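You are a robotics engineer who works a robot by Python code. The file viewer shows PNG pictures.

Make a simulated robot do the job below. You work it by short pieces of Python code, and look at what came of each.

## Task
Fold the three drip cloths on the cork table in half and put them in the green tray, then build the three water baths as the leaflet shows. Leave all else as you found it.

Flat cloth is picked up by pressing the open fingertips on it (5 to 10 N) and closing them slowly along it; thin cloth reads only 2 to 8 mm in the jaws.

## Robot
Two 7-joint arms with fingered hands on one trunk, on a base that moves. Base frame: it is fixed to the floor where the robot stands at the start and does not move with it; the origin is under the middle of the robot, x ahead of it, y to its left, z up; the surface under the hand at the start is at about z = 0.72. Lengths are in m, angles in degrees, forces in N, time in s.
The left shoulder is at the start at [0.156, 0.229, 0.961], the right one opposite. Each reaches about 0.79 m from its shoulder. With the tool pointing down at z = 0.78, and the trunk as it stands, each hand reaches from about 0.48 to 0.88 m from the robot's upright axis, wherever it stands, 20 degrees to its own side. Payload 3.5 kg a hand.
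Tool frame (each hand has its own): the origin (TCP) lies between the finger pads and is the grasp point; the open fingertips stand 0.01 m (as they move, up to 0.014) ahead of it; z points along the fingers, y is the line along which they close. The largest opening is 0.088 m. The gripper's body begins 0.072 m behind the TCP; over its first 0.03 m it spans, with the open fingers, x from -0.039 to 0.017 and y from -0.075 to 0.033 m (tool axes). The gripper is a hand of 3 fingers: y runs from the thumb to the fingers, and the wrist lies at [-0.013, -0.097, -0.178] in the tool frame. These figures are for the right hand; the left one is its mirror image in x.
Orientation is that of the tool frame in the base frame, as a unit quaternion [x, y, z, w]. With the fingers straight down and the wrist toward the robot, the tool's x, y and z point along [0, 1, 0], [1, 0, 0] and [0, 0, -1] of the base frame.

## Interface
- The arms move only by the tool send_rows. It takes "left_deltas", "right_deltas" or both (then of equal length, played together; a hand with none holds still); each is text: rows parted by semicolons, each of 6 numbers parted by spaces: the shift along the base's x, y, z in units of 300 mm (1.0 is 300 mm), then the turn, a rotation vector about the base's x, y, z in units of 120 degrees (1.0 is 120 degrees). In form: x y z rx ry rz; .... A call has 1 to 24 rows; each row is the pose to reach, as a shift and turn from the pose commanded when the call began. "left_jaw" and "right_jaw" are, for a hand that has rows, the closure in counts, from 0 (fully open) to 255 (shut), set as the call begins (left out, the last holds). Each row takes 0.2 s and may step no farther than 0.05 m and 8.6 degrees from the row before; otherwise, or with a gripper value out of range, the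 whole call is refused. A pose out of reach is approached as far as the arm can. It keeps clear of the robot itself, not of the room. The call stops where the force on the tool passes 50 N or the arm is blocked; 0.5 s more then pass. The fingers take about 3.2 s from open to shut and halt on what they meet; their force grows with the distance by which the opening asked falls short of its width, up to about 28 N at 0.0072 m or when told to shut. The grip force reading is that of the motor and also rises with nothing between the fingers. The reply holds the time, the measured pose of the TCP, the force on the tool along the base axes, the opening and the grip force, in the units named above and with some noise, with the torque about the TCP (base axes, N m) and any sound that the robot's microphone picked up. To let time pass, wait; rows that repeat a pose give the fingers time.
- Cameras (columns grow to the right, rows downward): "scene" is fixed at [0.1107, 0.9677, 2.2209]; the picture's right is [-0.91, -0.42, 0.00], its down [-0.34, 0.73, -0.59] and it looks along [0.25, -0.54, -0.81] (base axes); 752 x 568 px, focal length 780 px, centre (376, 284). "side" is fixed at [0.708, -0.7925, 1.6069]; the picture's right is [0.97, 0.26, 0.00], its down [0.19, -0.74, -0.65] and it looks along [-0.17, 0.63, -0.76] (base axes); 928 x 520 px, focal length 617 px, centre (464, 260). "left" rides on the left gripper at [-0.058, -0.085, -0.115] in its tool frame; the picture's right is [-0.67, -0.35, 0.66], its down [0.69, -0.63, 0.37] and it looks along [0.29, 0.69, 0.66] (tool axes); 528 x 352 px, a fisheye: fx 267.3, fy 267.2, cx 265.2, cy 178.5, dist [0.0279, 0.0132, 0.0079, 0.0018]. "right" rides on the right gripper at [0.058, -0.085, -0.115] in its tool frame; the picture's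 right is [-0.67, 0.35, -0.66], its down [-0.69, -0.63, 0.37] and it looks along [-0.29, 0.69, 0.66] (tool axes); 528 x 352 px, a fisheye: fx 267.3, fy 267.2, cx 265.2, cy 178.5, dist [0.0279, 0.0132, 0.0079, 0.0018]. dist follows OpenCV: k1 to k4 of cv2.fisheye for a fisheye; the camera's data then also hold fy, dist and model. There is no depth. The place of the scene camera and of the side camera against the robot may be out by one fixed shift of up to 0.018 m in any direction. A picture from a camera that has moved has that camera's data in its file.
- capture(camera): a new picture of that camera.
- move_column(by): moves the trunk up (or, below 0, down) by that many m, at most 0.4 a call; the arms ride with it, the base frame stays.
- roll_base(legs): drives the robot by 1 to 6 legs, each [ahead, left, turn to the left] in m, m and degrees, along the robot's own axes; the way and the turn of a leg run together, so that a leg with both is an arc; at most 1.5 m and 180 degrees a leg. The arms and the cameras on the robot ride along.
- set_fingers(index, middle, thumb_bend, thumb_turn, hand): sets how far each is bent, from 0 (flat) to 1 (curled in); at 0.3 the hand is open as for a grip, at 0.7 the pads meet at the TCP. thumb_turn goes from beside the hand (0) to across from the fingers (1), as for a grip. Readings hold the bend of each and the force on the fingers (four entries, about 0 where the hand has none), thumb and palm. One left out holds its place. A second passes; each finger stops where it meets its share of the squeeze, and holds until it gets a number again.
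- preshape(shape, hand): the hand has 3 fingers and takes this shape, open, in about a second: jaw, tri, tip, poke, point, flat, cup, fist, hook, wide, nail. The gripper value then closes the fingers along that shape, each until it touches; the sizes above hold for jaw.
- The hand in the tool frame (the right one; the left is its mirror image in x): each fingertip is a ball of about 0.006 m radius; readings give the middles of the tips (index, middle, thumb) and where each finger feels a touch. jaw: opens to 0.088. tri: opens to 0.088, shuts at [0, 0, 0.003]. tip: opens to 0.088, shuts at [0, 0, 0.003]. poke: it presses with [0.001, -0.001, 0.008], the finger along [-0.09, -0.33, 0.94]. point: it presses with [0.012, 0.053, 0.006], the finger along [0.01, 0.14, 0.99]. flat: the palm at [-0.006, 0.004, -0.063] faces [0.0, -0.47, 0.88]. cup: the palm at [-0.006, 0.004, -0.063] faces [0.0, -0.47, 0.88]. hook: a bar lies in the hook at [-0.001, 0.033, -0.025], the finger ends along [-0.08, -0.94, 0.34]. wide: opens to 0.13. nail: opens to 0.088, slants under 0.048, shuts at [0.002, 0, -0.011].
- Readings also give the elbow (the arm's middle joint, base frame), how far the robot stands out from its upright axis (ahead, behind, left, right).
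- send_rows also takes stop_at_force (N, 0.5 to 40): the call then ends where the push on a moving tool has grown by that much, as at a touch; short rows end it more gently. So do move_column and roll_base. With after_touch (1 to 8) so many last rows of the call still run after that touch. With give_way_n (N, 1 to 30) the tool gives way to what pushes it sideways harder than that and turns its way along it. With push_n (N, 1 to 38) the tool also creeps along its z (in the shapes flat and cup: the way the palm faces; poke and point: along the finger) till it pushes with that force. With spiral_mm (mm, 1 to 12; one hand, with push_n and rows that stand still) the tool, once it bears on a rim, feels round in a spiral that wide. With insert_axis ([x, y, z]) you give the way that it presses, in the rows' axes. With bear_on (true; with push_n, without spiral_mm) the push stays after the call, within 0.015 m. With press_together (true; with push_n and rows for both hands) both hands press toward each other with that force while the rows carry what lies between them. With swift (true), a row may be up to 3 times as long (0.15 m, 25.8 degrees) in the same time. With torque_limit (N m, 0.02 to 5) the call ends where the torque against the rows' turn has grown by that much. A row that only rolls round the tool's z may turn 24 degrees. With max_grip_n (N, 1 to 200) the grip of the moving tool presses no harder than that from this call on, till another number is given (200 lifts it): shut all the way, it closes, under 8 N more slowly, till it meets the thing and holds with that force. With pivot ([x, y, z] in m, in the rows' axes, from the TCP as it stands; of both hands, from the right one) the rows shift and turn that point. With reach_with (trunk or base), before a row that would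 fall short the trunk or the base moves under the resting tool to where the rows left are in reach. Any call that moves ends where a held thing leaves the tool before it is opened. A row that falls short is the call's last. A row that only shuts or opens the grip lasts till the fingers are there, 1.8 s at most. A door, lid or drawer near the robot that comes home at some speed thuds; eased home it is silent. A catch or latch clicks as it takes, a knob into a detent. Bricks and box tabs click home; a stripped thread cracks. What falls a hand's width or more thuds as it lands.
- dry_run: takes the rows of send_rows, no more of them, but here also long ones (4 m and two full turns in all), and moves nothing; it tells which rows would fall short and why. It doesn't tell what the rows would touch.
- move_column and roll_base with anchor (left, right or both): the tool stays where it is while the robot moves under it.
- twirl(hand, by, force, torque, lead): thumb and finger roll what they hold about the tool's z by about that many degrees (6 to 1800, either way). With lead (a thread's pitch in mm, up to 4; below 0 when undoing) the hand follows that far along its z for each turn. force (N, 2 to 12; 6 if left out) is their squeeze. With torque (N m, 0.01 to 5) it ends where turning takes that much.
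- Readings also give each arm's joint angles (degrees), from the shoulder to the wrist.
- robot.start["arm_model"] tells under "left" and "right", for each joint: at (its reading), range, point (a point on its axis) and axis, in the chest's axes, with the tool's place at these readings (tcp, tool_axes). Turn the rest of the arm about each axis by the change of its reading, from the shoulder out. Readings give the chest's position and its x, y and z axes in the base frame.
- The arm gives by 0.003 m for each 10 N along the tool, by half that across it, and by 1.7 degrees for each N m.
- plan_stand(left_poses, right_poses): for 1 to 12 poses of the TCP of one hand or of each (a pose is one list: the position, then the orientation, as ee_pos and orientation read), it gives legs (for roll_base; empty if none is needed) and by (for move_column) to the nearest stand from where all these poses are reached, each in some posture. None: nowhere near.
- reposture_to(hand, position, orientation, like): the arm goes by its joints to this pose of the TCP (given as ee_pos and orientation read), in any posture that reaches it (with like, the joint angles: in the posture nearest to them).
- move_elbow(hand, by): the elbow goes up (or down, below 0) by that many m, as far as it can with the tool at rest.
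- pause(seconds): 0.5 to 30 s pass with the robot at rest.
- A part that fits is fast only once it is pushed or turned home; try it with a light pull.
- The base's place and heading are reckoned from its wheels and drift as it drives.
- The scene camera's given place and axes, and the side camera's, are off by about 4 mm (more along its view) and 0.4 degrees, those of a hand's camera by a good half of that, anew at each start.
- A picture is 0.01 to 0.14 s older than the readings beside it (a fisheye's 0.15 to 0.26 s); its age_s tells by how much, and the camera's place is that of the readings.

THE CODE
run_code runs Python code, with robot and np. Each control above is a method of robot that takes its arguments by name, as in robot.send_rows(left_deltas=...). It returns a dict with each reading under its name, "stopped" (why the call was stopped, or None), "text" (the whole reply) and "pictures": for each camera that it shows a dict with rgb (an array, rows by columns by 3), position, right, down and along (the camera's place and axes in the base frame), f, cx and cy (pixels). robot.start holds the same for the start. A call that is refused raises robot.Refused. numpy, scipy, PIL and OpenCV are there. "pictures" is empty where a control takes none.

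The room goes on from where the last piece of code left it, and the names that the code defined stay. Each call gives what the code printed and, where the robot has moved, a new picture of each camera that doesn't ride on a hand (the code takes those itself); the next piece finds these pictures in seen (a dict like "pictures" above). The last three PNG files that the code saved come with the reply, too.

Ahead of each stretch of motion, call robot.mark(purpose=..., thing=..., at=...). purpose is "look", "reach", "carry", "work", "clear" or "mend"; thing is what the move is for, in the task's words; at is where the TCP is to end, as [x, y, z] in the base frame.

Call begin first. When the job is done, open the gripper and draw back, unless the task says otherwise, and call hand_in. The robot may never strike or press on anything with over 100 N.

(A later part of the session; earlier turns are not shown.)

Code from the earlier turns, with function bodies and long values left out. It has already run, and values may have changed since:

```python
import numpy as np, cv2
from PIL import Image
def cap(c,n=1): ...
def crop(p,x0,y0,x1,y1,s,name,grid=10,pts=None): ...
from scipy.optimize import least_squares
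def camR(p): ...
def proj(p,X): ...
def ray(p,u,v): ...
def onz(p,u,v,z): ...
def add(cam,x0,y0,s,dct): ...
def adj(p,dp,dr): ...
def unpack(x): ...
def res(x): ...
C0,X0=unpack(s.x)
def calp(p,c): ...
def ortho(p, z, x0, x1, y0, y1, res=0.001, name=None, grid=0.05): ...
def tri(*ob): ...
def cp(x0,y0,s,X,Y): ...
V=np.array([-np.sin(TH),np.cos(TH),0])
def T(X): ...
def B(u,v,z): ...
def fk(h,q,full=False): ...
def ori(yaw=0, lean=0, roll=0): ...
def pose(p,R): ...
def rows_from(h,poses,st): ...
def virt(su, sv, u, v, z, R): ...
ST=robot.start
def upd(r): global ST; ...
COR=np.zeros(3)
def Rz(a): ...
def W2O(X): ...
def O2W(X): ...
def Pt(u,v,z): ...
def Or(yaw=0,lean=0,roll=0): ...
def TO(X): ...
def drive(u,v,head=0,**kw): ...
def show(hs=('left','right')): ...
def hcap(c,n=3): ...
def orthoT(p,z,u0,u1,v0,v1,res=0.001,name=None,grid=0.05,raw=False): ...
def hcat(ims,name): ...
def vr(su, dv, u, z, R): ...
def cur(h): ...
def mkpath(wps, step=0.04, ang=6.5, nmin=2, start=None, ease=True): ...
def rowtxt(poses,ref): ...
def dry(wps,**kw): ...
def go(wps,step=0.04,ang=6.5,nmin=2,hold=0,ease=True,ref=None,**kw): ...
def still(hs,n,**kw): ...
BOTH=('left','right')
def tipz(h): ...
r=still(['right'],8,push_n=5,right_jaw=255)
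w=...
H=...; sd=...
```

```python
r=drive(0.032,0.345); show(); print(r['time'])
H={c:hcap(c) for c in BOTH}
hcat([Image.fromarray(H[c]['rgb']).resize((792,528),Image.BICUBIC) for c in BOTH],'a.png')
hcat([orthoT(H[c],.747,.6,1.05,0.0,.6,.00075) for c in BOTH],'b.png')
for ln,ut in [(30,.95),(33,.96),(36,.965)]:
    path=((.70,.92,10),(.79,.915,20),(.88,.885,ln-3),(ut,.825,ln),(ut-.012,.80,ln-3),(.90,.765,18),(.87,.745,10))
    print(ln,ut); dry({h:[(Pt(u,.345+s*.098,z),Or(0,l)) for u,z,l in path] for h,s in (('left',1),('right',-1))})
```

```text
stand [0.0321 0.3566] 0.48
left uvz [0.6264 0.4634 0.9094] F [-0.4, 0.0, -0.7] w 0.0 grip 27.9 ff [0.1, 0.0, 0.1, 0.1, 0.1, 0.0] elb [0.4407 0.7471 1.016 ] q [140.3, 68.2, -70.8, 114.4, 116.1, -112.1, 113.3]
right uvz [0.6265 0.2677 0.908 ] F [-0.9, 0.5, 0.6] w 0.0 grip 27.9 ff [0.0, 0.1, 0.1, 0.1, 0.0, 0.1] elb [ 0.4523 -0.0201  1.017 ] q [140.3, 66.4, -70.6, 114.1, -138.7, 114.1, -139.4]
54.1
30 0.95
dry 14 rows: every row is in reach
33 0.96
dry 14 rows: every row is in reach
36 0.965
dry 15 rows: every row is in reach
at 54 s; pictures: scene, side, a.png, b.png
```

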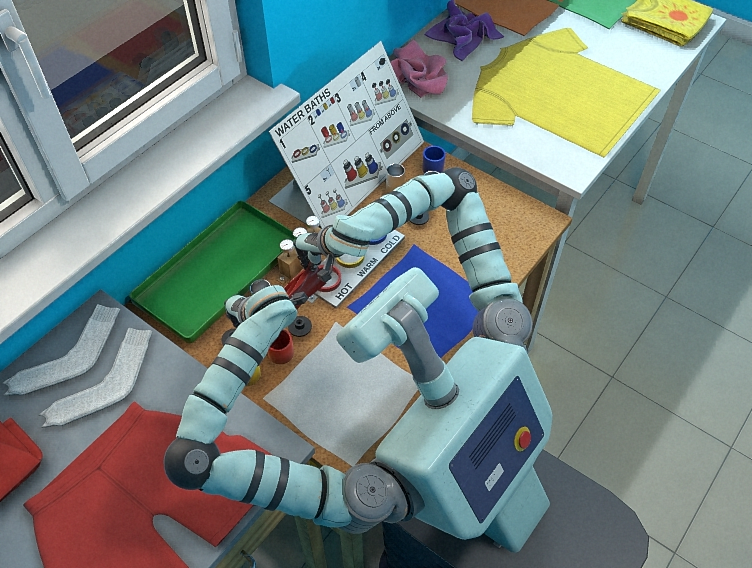

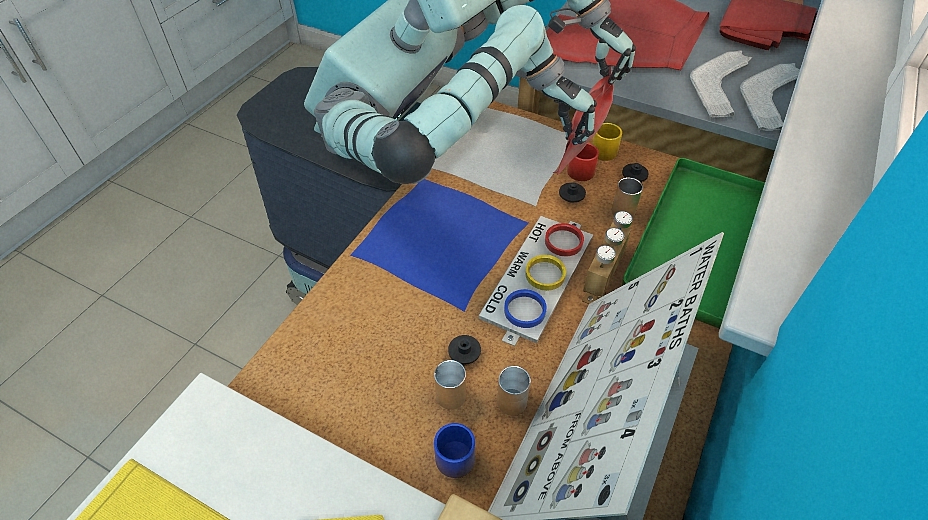

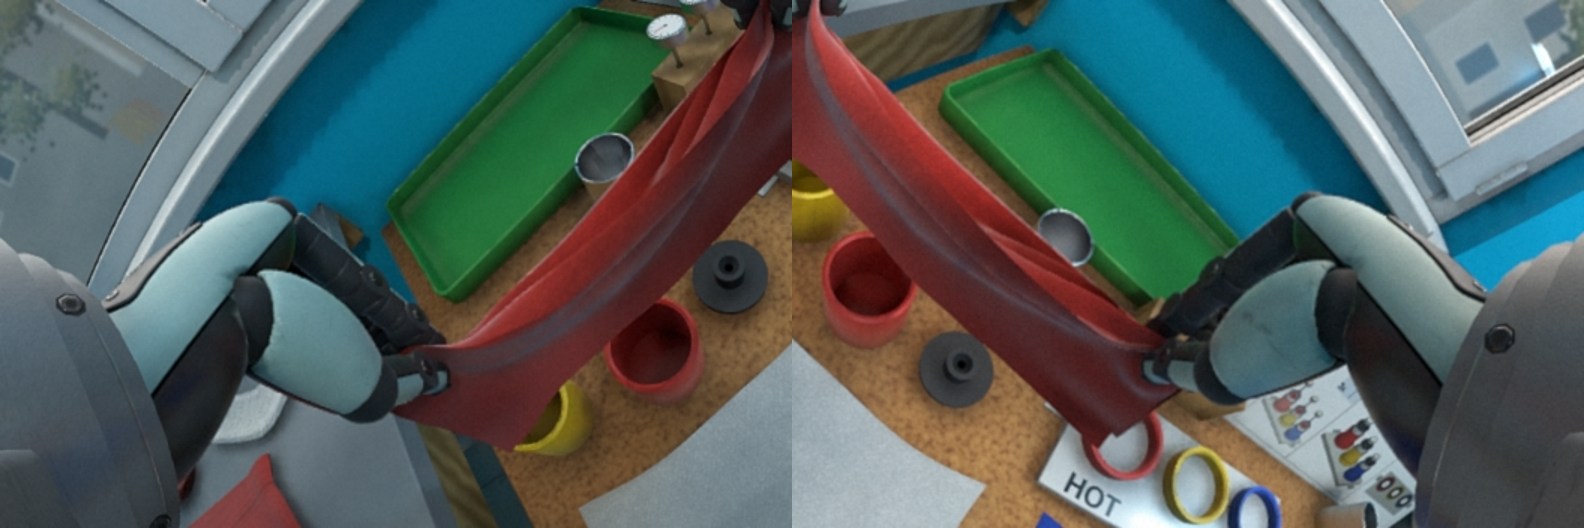

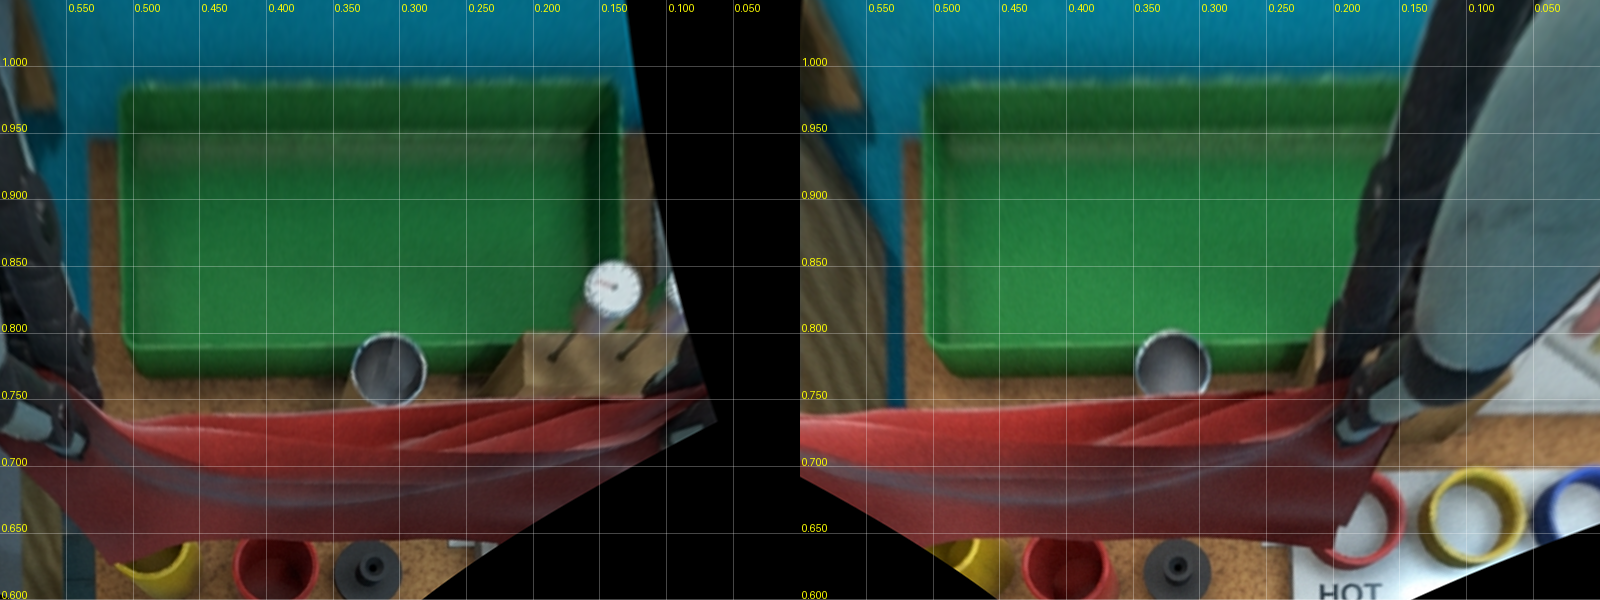

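```python
LM=dict(X0); LM['wFL']=B(.5749,.4881,.719)
def moved(p,c):  # camera p (world by present COR) under an extra planar correction c (about the table point .65,.2)
    o=B(.65,.2,0); R=Rz(c[2]); q=dict(p); q['position']=R@(p['position']-o)+o+np.r_[c[:2],0]; q['right'],q['down'],q['along']=(R@camR(p)).T; return q
def applycor(c):
    global COR
    o=B(.65,.2,0); R=Rz(c[2]); t=o-R@o+np.r_[c[:2],0]   # w_new = R w_old + t
    th=COR[2]-c[2]; COR=np.r_[(np.r_[COR[:2],0]-Rz(th)@t)[:2],th]
def relocate(ob,apply=True):
    f=lambda c: np.concatenate([proj(moved(p,c),LM[k])[0]-[u,v] for p,k,(u,v) in ob])
    s=least_squares(f,np.zeros(3),x_scale=[.001,.001,.002]); print('shift',T([*s.x[:2],0])[:2],'deg',np.degrees(s.x[2]).round(2),'res',np.round(s.fun,1))
    if apply: applycor(s.x)
    return s.x
def hp(h,X,Y): return cp(0,0,1.5,X-(792 if h=='right' else 0),Y)
ob=[(H[h],k,hp(h,X,Y)) for h,k,X,Y in [('left','lA',729,267),('right','lA',961,364),('left','cL',605,158),('right','cL',1065,237),('left','d1',665,27),('right','wFR',987,483),('right','ry',1196,483),('right','HN',1038,480),('left','wFL',579,508)]]
relocate(ob); show()
H={c:hcap(c) for c in BOTH}
hcat([orthoT(H[c],.747,.6,1.05,0.0,.6,.00075) for c in BOTH],'b.png')
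for ln,ut in [(33,.96),(36,.965)]:
    path=((.70,.92,10),(.79,.915,20),(.88,.885,ln-3),(ut,.825,ln),(ut-.012,.80,ln-3),(.90,.765,18),(.87,.745,10))
    print(ln,ut); dry({h:[(Pt(u,.342+s*.098,z),Or(0,l)) for u,z,l in path] for h,s in (('left',1),('right',-1))})
```

```text
shift [ 0.0006 -0.014 ] deg -1.25 res [ 0.2 -1.  -0.5 -0.9 -0.7 -0.9 -0.6 -1.1  0.6 -1.1 -1.9 -0.   1.4  0.7
 -0.5 -0.7  1.9 -0.1]
left uvz [0.6327 0.4498 0.9094] F [-0.4, 0.0, -0.7] w 0.0 grip 27.9 ff [0.1, 0.0, 0.1, 0.1, 0.1, 0.0] elb [0.4533 0.7375 1.016 ] q [140.3, 68.2, -70.8, 114.4, 116.1, -112.1, 113.3]
right uvz [0.6286 0.2541 0.908 ] F [-0.9, 0.5, 0.6] w 0.0 grip 27.9 ff [0.0, 0.1, 0.1, 0.1, 0.0, 0.1] elb [ 0.4482 -0.0298  1.017 ] q [140.3, 66.4, -70.6, 114.1, -138.7, 114.1, -139.4]
33 0.96
dry 14 rows: every row is in reach
36 0.965
dry 15 rows: every row is in reach
at 54 s; pictures: scene, side, b.png
```

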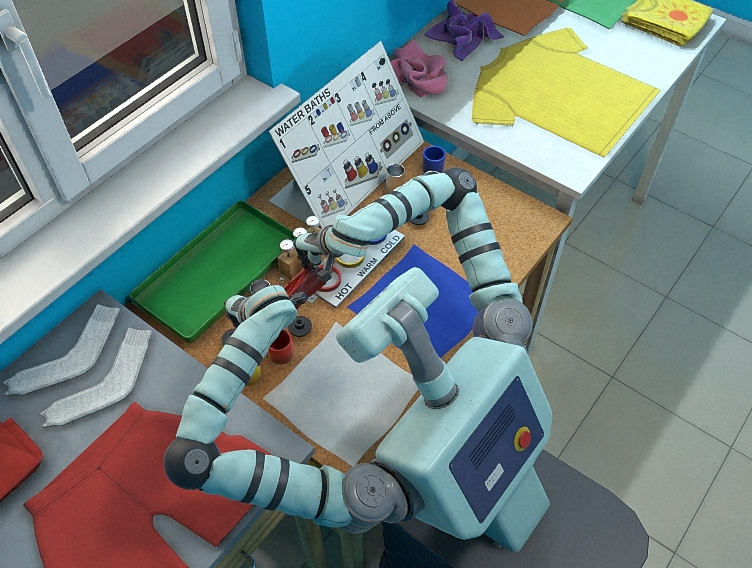

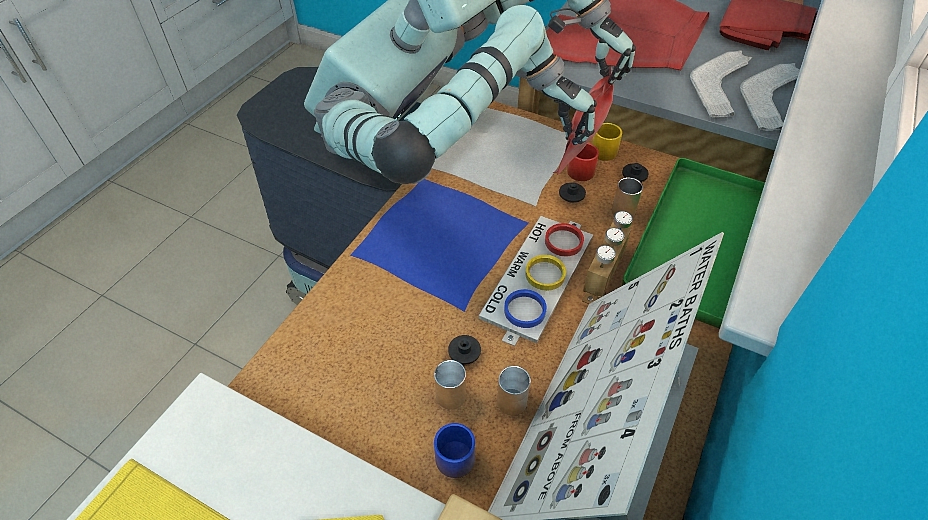

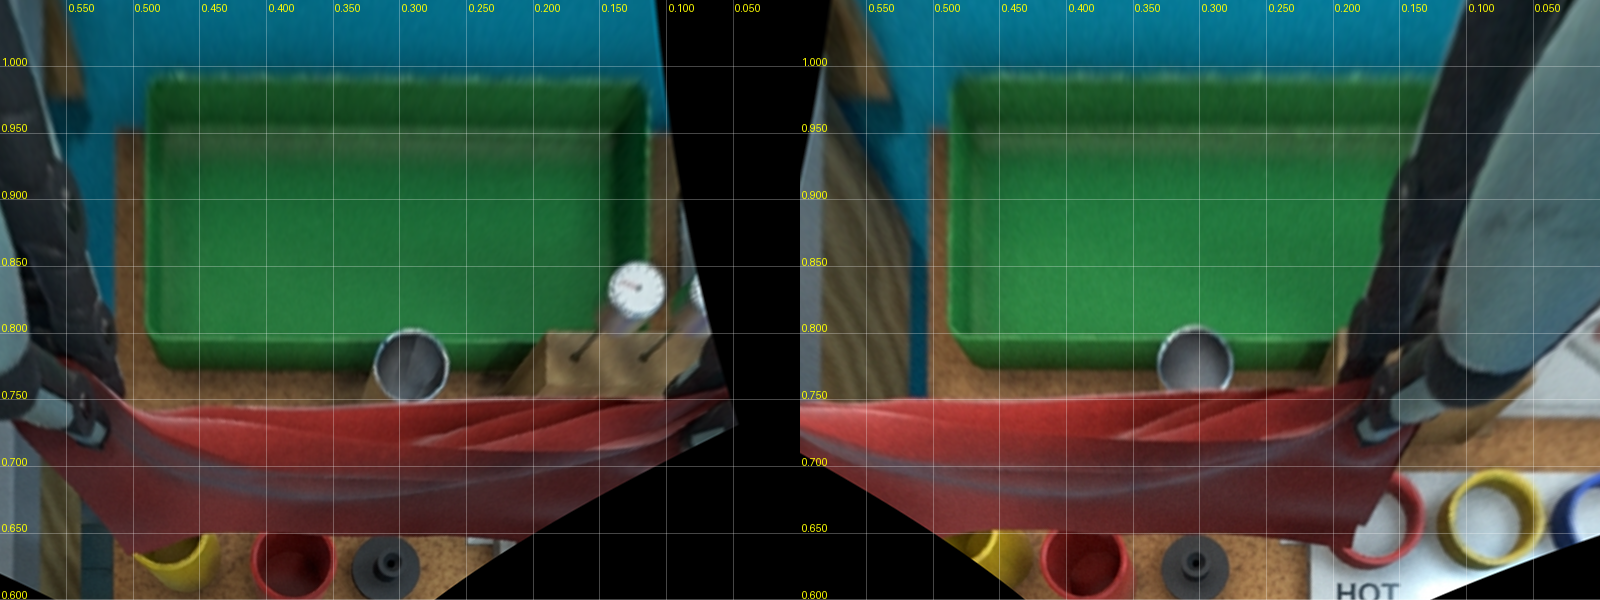

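```python
VC=.340
def two(path,vc,half=.098): return {h:[(Pt(u,vc+s*half,z),Or(0,l)) for u,z,l in path] for h,s in (('left',1),('right',-1))}
robot.mark(purpose='carry',thing='red drip cloth',at=Pt(.87,VC-.098,.745).tolist())
go(two(((.70,.92,10),(.79,.915,20),(.88,.885,30),(.96,.828,34)),VC),step=0.028); show()
H={c:hcap(c) for c in BOTH}
hcat([Image.fromarray(H[c]['rgb']).resize((792,528),Image.BICUBIC) for c in BOTH],'a.png')
sd=hcap('side',3);crop(sd,560,80,800,330,4,'b.png')
sc=hcap('scene',3);crop(sc,100,160,360,400,4,'c.png')
```

```text
left uvz [0.9603 0.4368 0.8285] F [-0.7, -1.4, 0.2] w 0.0 grip 27.9 ff [0.1, 0.1, 0.0, 0.0, 0.1, 0.0] elb [0.5295 0.5978 0.903 ] q [120.9, 35.3, -72.1, 45.0, 47.6, -50.6, 73.5]
right uvz [0.9608 0.2416 0.828 ] F [-1.9, 1.9, -1.4] w 0.0 grip 28.0 ff [0.0, 0.1, 0.0, 0.1, 0.1, 0.0] elb [0.5213 0.0932 0.912 ] q [122.7, 37.1, -78.3, 44.8, -152.6, 46.2, -131.0]
at 58 s; pictures: scene, side, a.png, b.png, c.png
```

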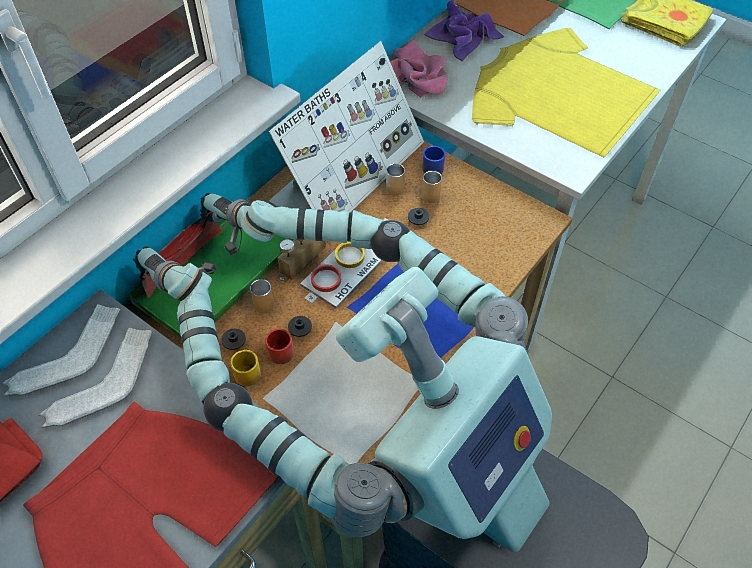

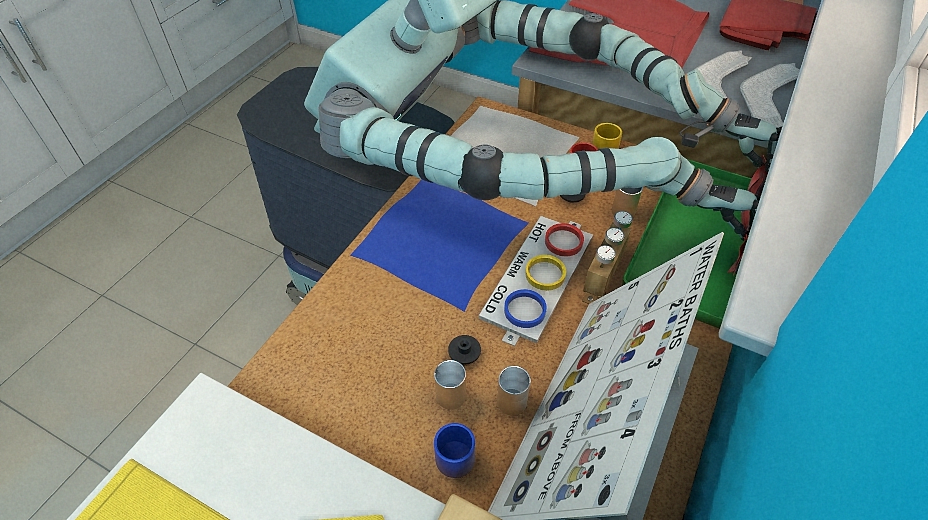

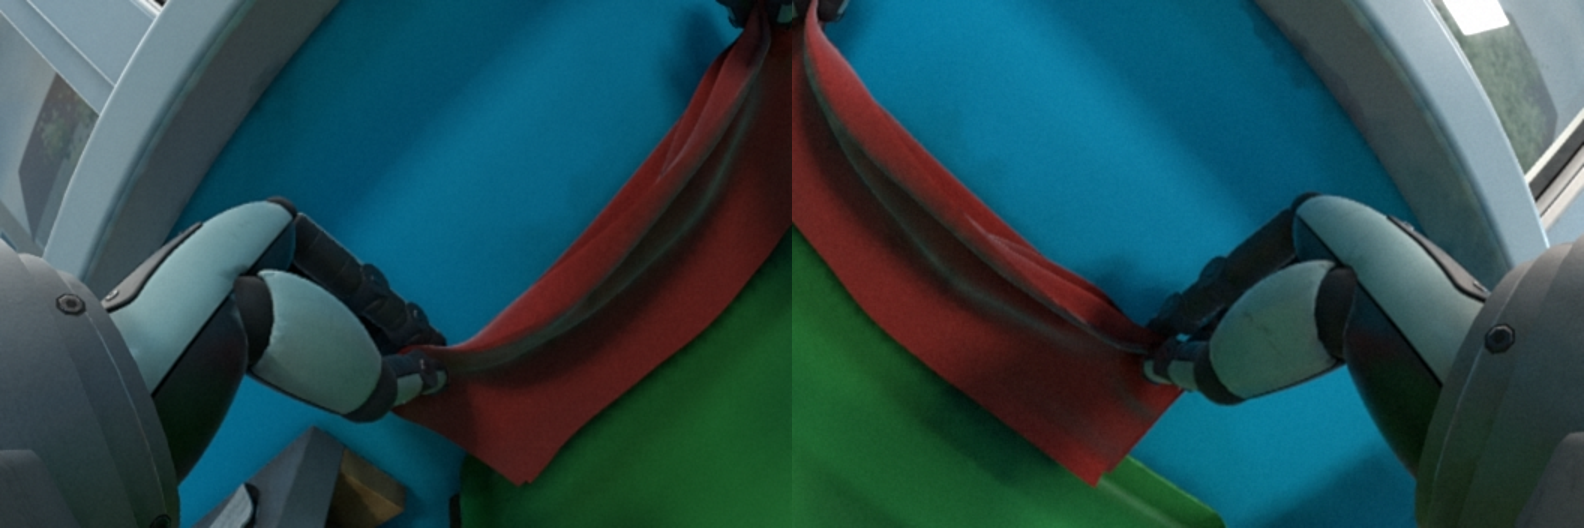

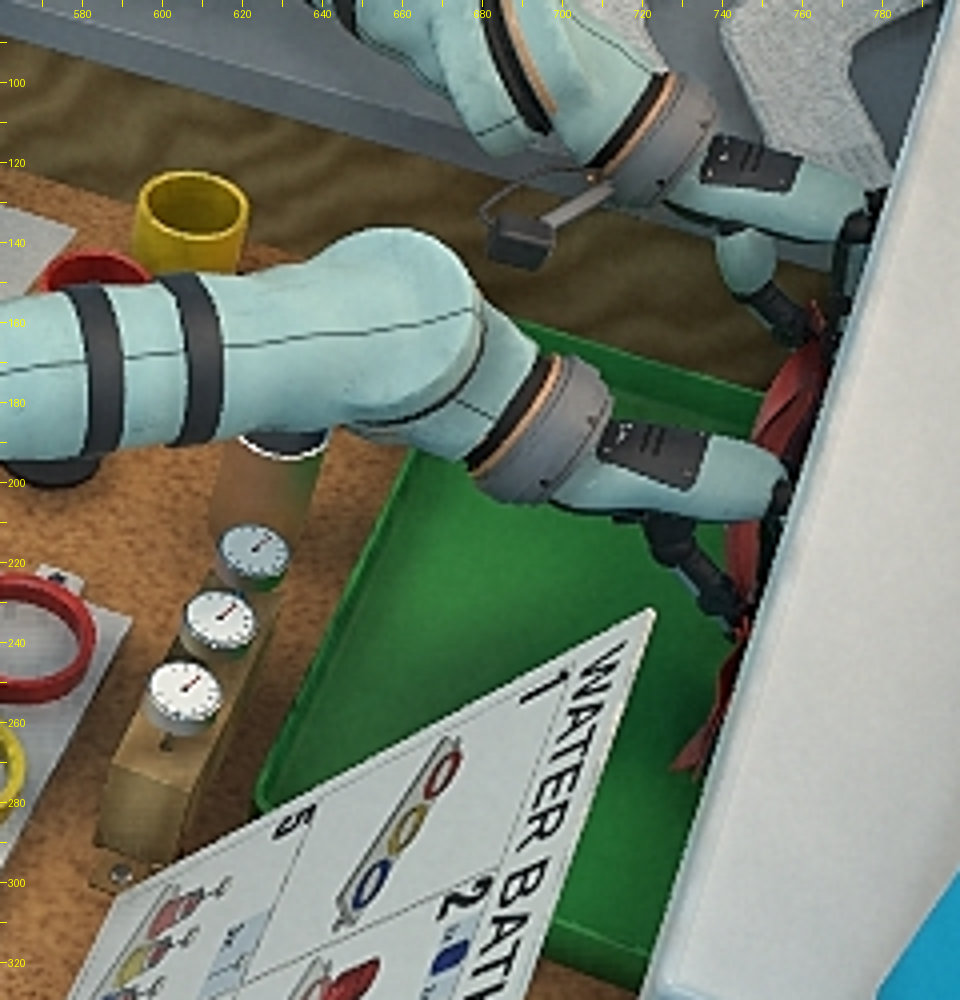

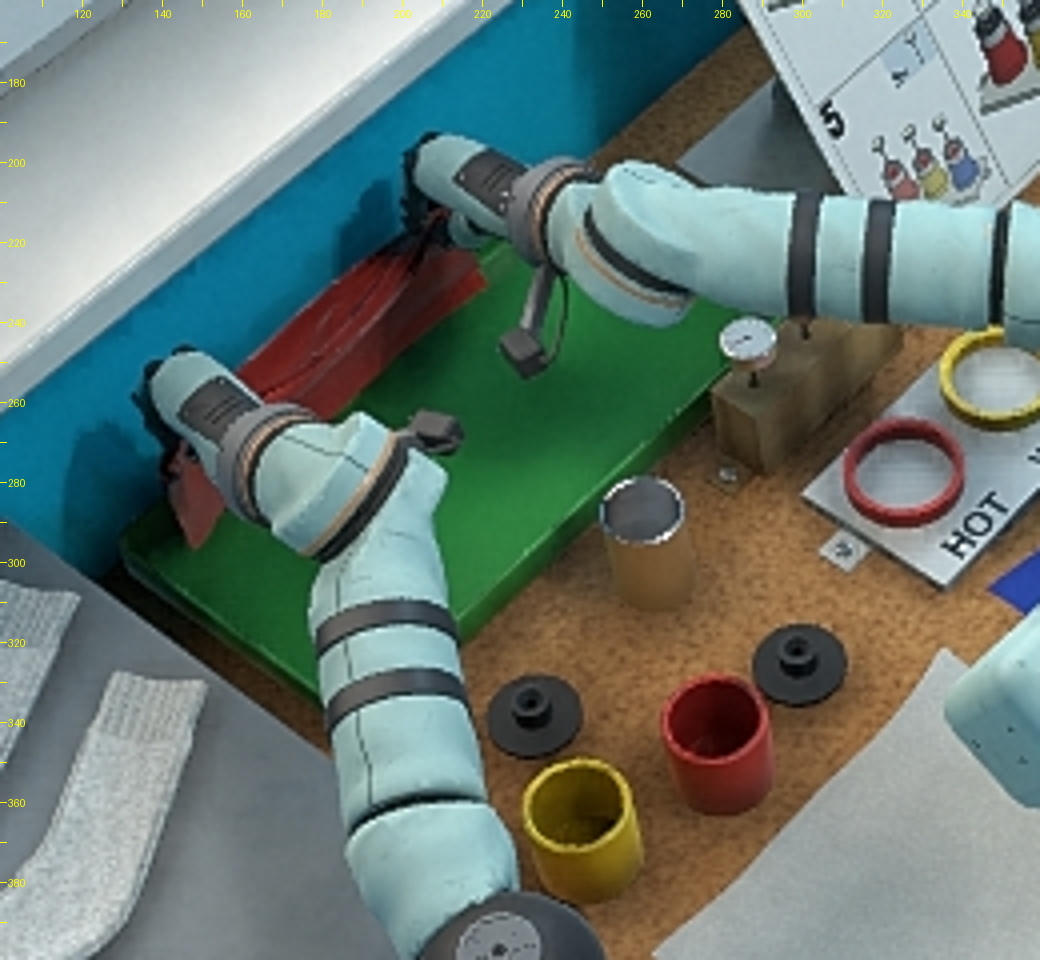

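```python
print([ (T(X),e) for X,e in [tri((H['right'],*hp('right',1096,487)),(sd,*cp(560,80,4,672,769)),(sc,*cp(100,160,4,487,283))),tri((H['right'],*hp('right',1104,478)),(sd,*cp(560,80,4,694,778))),tri((H['left'],*hp('left',521,486)),(sc,*cp(100,160,4,193,549)))]])
```

```text
[(array([0.9541, 0.2152, 0.7503]), [np.float64(2.6), np.float64(0.6), np.float64(2.4)]), (array([0.9625, 0.2104, 0.7529]), [np.float64(2.0), np.float64(2.0)]), (array([0.9586, 0.4603, 0.7351]), [np.float64(0.4), np.float64(0.4)])]
at 58 s; pictures: none, as the robot has not moved
```

```python
pl=((.962,.818,34),(.945,.811,31),(.915,.796,25),(.886,.771,17),(.868,.742,11))
pr=((.962,.804,34),(.945,.798,31),(.917,.785,25),(.890,.765,17),(.872,.742,11))
w={'left':[(Pt(u,VC+.098,z),Or(0,l)) for u,z,l in pl],'right':[(Pt(u,VC-.098,z),Or(0,l)) for u,z,l in pr]}
if dry(w):
    go(w,step=0.013,ang=3.5); show()
    H={c:hcap(c) for c in BOTH}
    hcat([Image.fromarray(H[c]['rgb']).resize((792,528),Image.BICUBIC) for c in BOTH],'a.png')
    sd=hcap('side',3);crop(sd,560,80,800,330,4,'b.png')
    sc=hcap('scene',3);crop(sc,100,160,360,400,4,'c.png')
```

```text
dry 6 rows: every row is in reach
left uvz [0.8675 0.4393 0.7418] F [0.0, -0.5, 1.4] w 0.0 grip 27.0 ff [0.1, 0.1, 0.0, 0.0, 0.0, 0.1] elb [0.5233 0.6486 0.885 ] q [115.2, 43.9, -70.0, 67.0, 70.8, -75.3, 78.8]
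right uvz [0.8712 0.2417 0.7422] F [0.5, -0.7, 2.8] w 0.0 grip 28.0 ff [0.1, 0.0, 0.0, 0.0, 0.1, 0.0] elb [0.5134 0.0467 0.921 ] q [123.4, 46.4, -86.7, 65.9, -136.7, 63.4, -137.2]
at 61 s; pictures: scene, side, a.png, b.png, c.png
```

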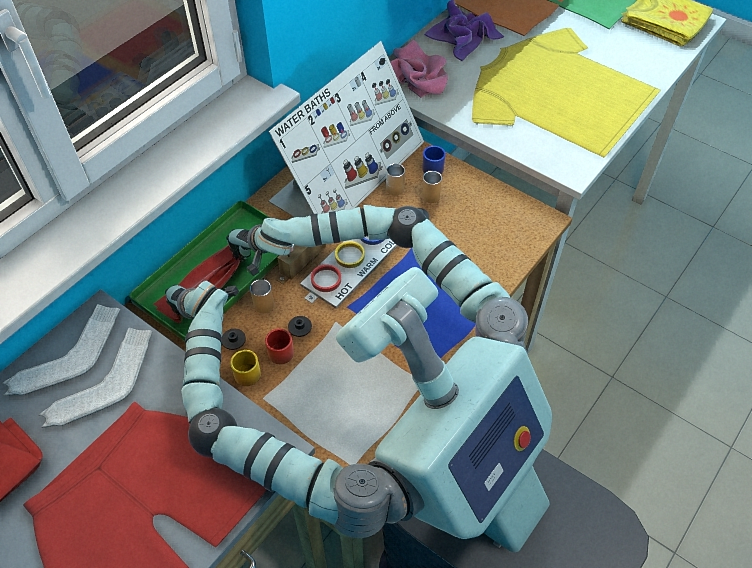

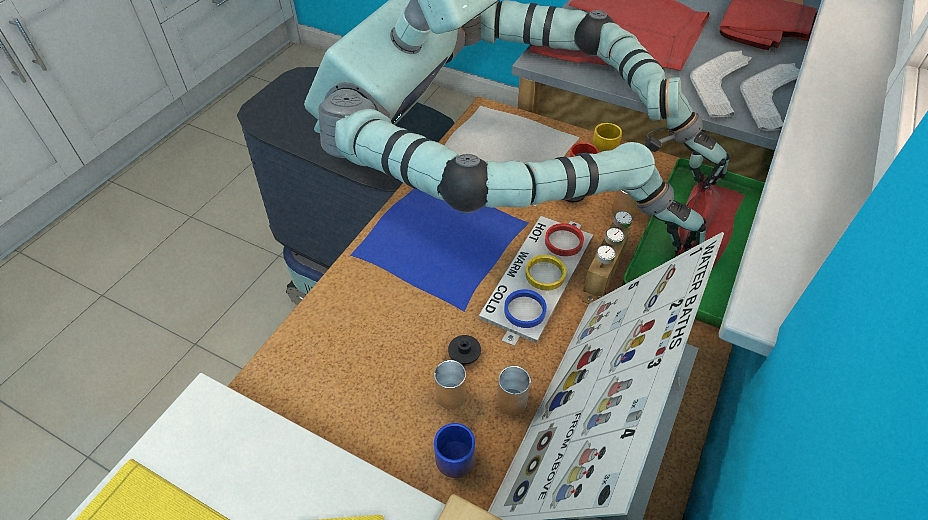

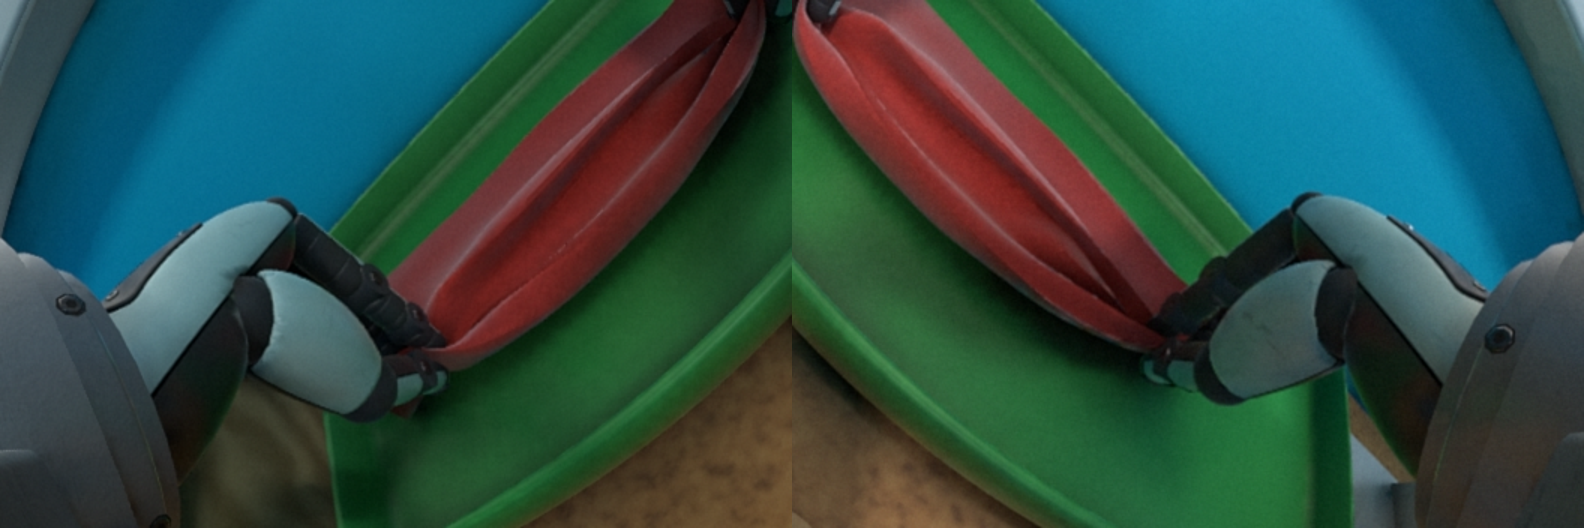

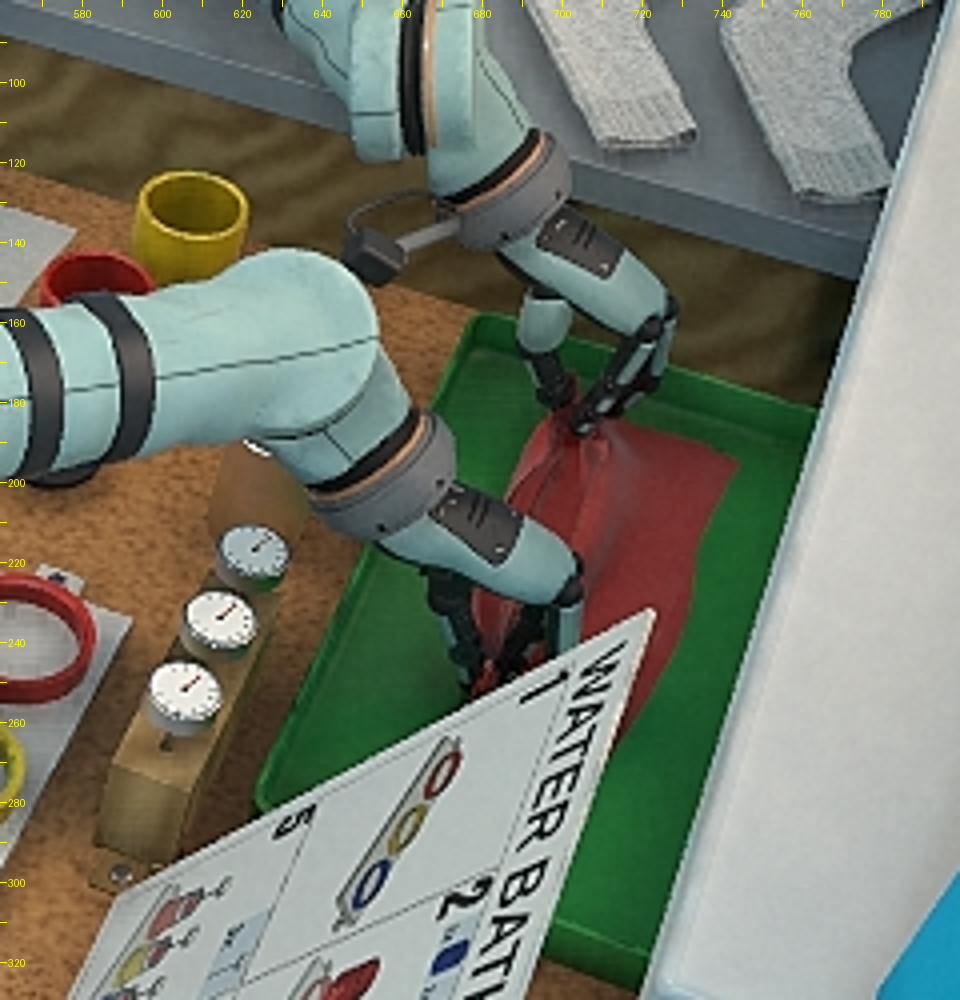

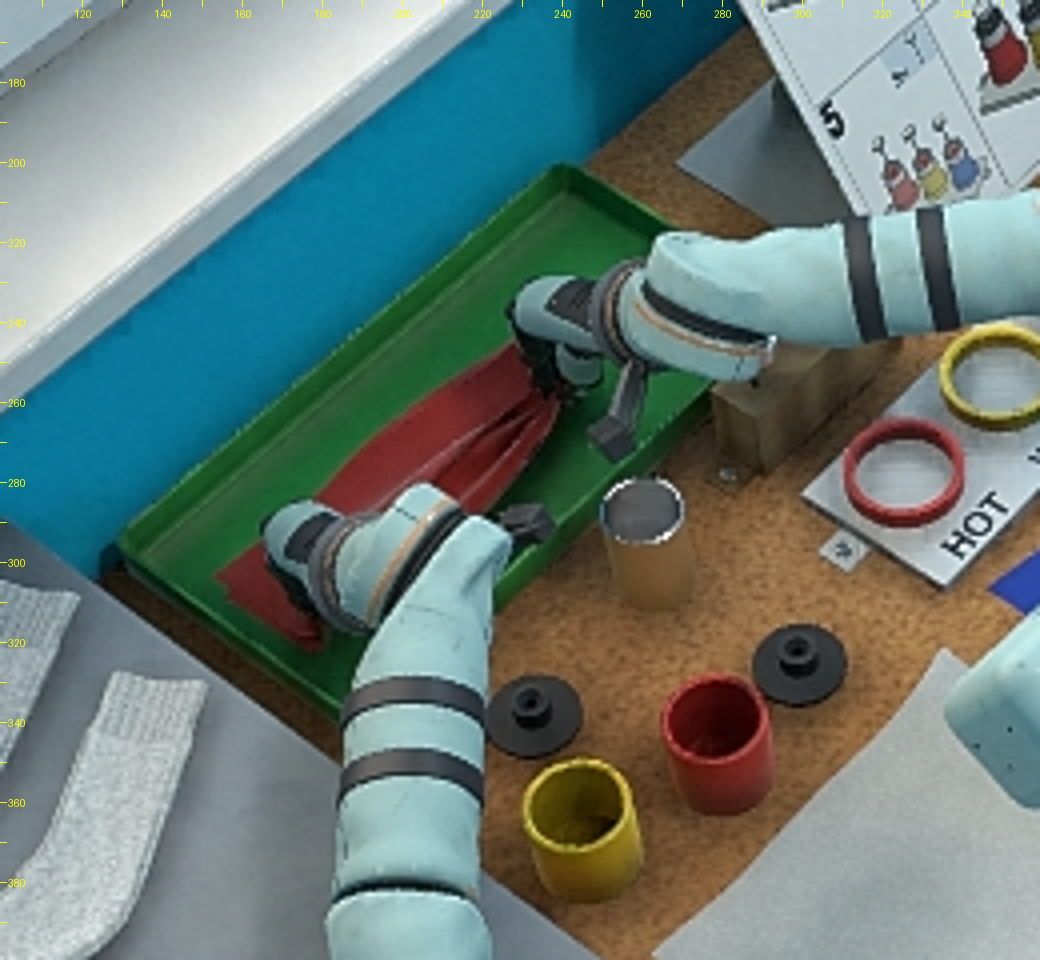

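```python
robot.mark(purpose='clear',thing='red drip cloth',at=Pt(.70,VC-.098,.92).tolist())
w={'left':[(Pt(.868,VC+.098,.750),Or(0,9))],'right':[(Pt(.872,VC-.098,.750),Or(0,9))]}
go(w,nmin=11,left_jaw=45,right_jaw=45); show()
H={c:hcap(c) for c in BOTH}
hcat([Image.fromarray(H[c]['rgb']).resize((792,528),Image.BICUBIC) for c in BOTH],'a.png')
sd=hcap('side',3);crop(sd,560,80,800,330,4,'b.png')
sc=hcap('scene',3);crop(sc,100,160,360,400,4,'c.png')
```

```text
left uvz [0.8681 0.4382 0.7492] F [-0.4, -0.7, 0.3] w 0.0728 grip 0.1 ff [0.0, 0.0, 0.0, 0.0, 0.1, 0.0] elb [0.5245 0.6427 0.89  ] q [116.4, 42.9, -69.2, 64.4, 74.2, -76.8, 76.5]
right uvz [0.8721 0.2422 0.7504] F [-0.6, 0.9, 0.1] w 0.0696 grip 0.0 ff [0.0, 0.0, 0.0, 0.0, 0.0, 0.0] elb [0.5145 0.0561 0.927 ] q [124.9, 44.8, -86.7, 62.2, -132.7, 65.7, -142.1]
at 65 s; pictures: scene, side, a.png, b.png, c.png
```

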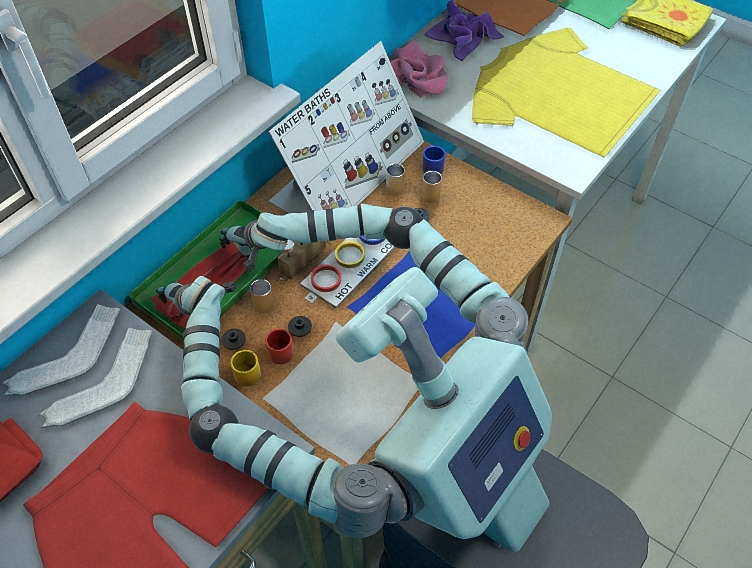

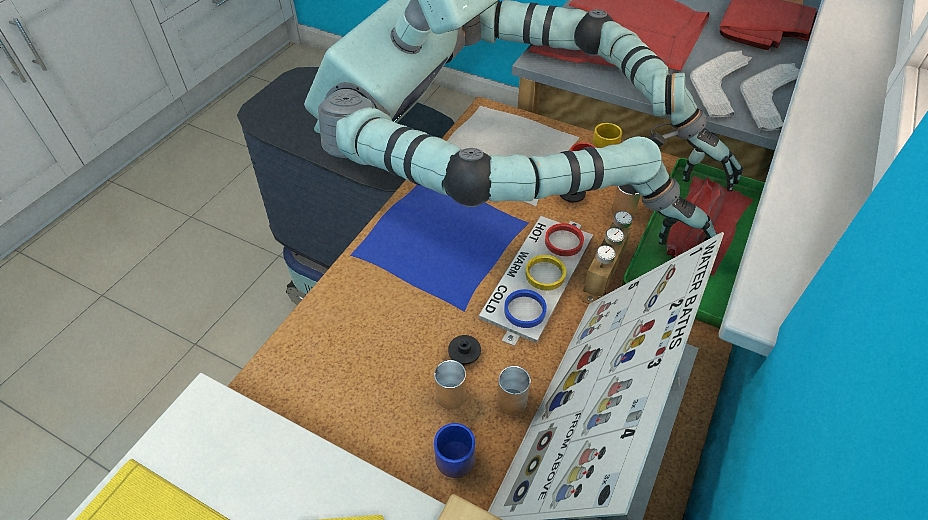

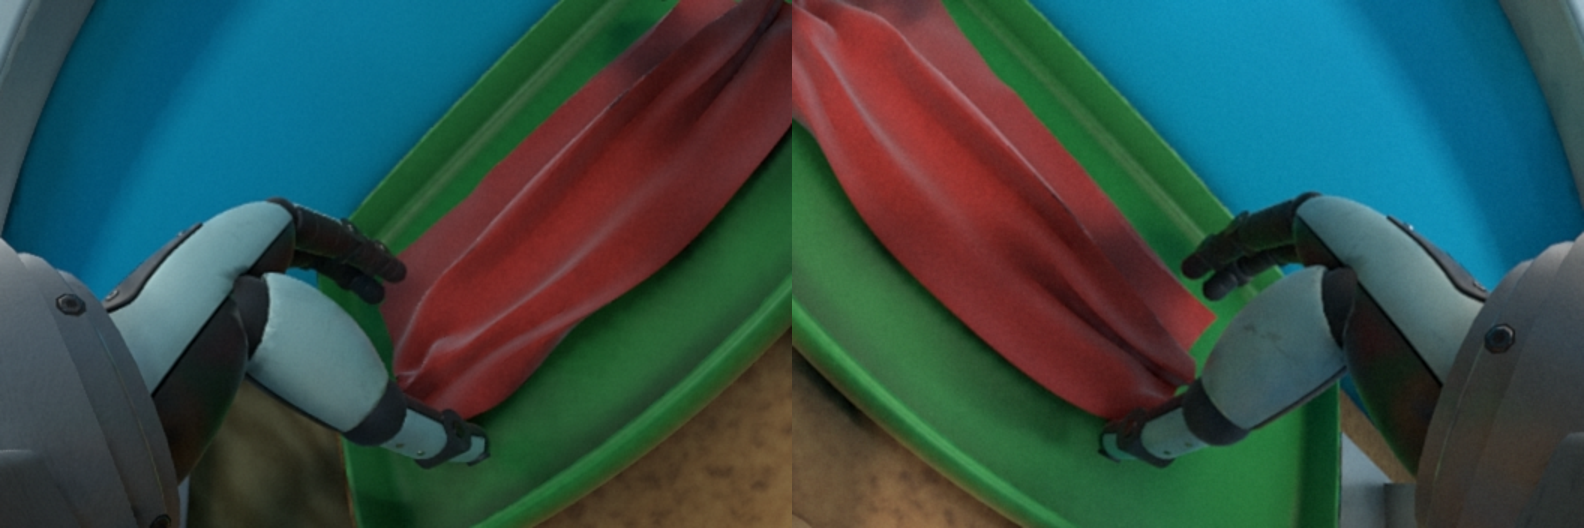

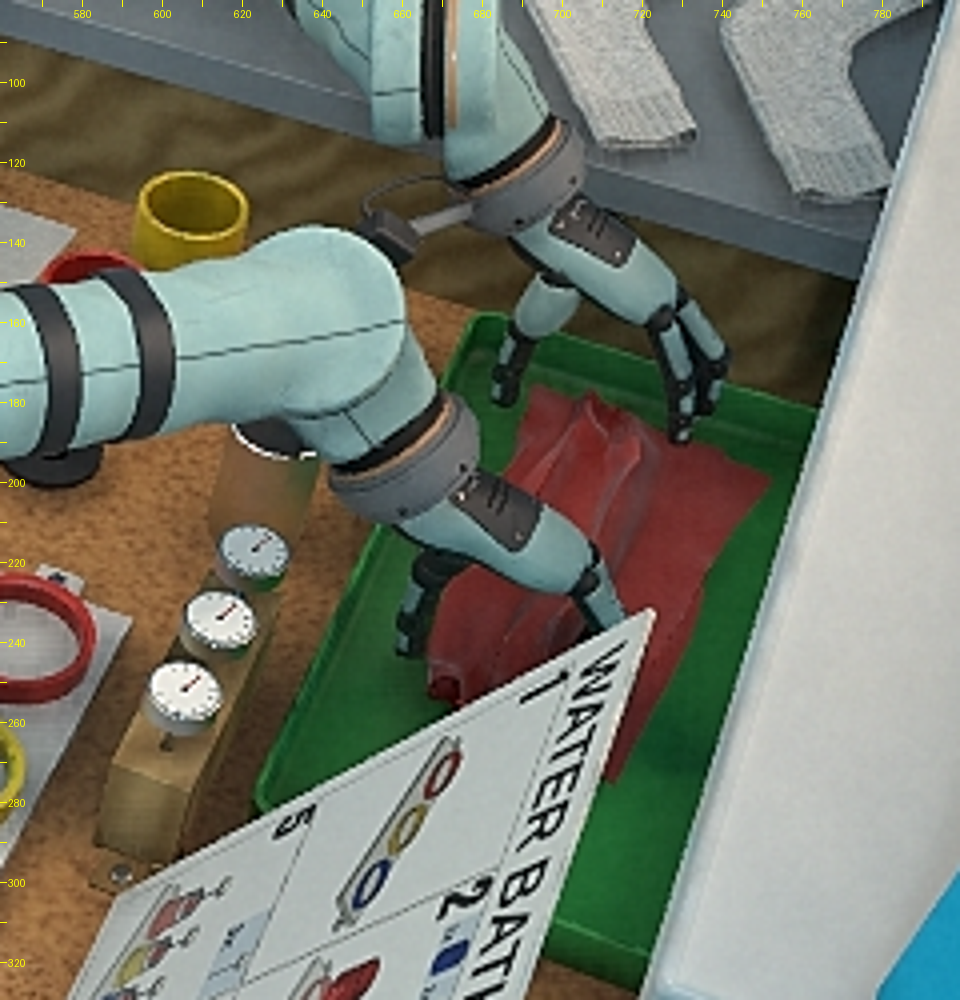

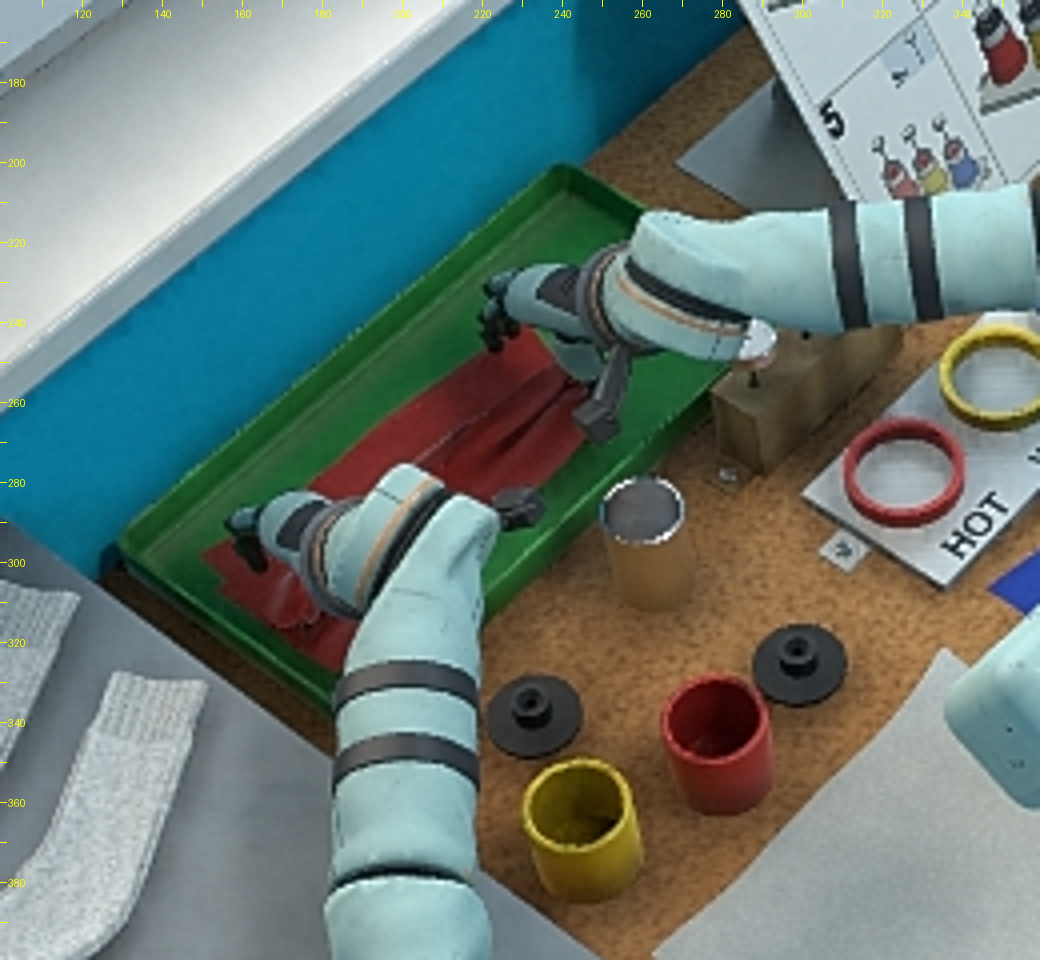

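```python
hcat([orthoT(p,.726,.77,1.01,.17,.52,.0005,grid=.02) for p in (H['left'],H['right'])],'a.png')
hcat([orthoT(p,.726,.77,1.01,.17,.52,.0005,grid=.02) for p in (sd,sc)],'b.png')
print(tri((sd,*cp(560,80,4,588,392)),(sc,*cp(100,160,4,286,630))))
```

```text
(array([0.94823835, 0.26541353, 0.73794882]), [np.float64(5.2), np.float64(5.2)])
at 65 s; pictures: a.png, b.png
```

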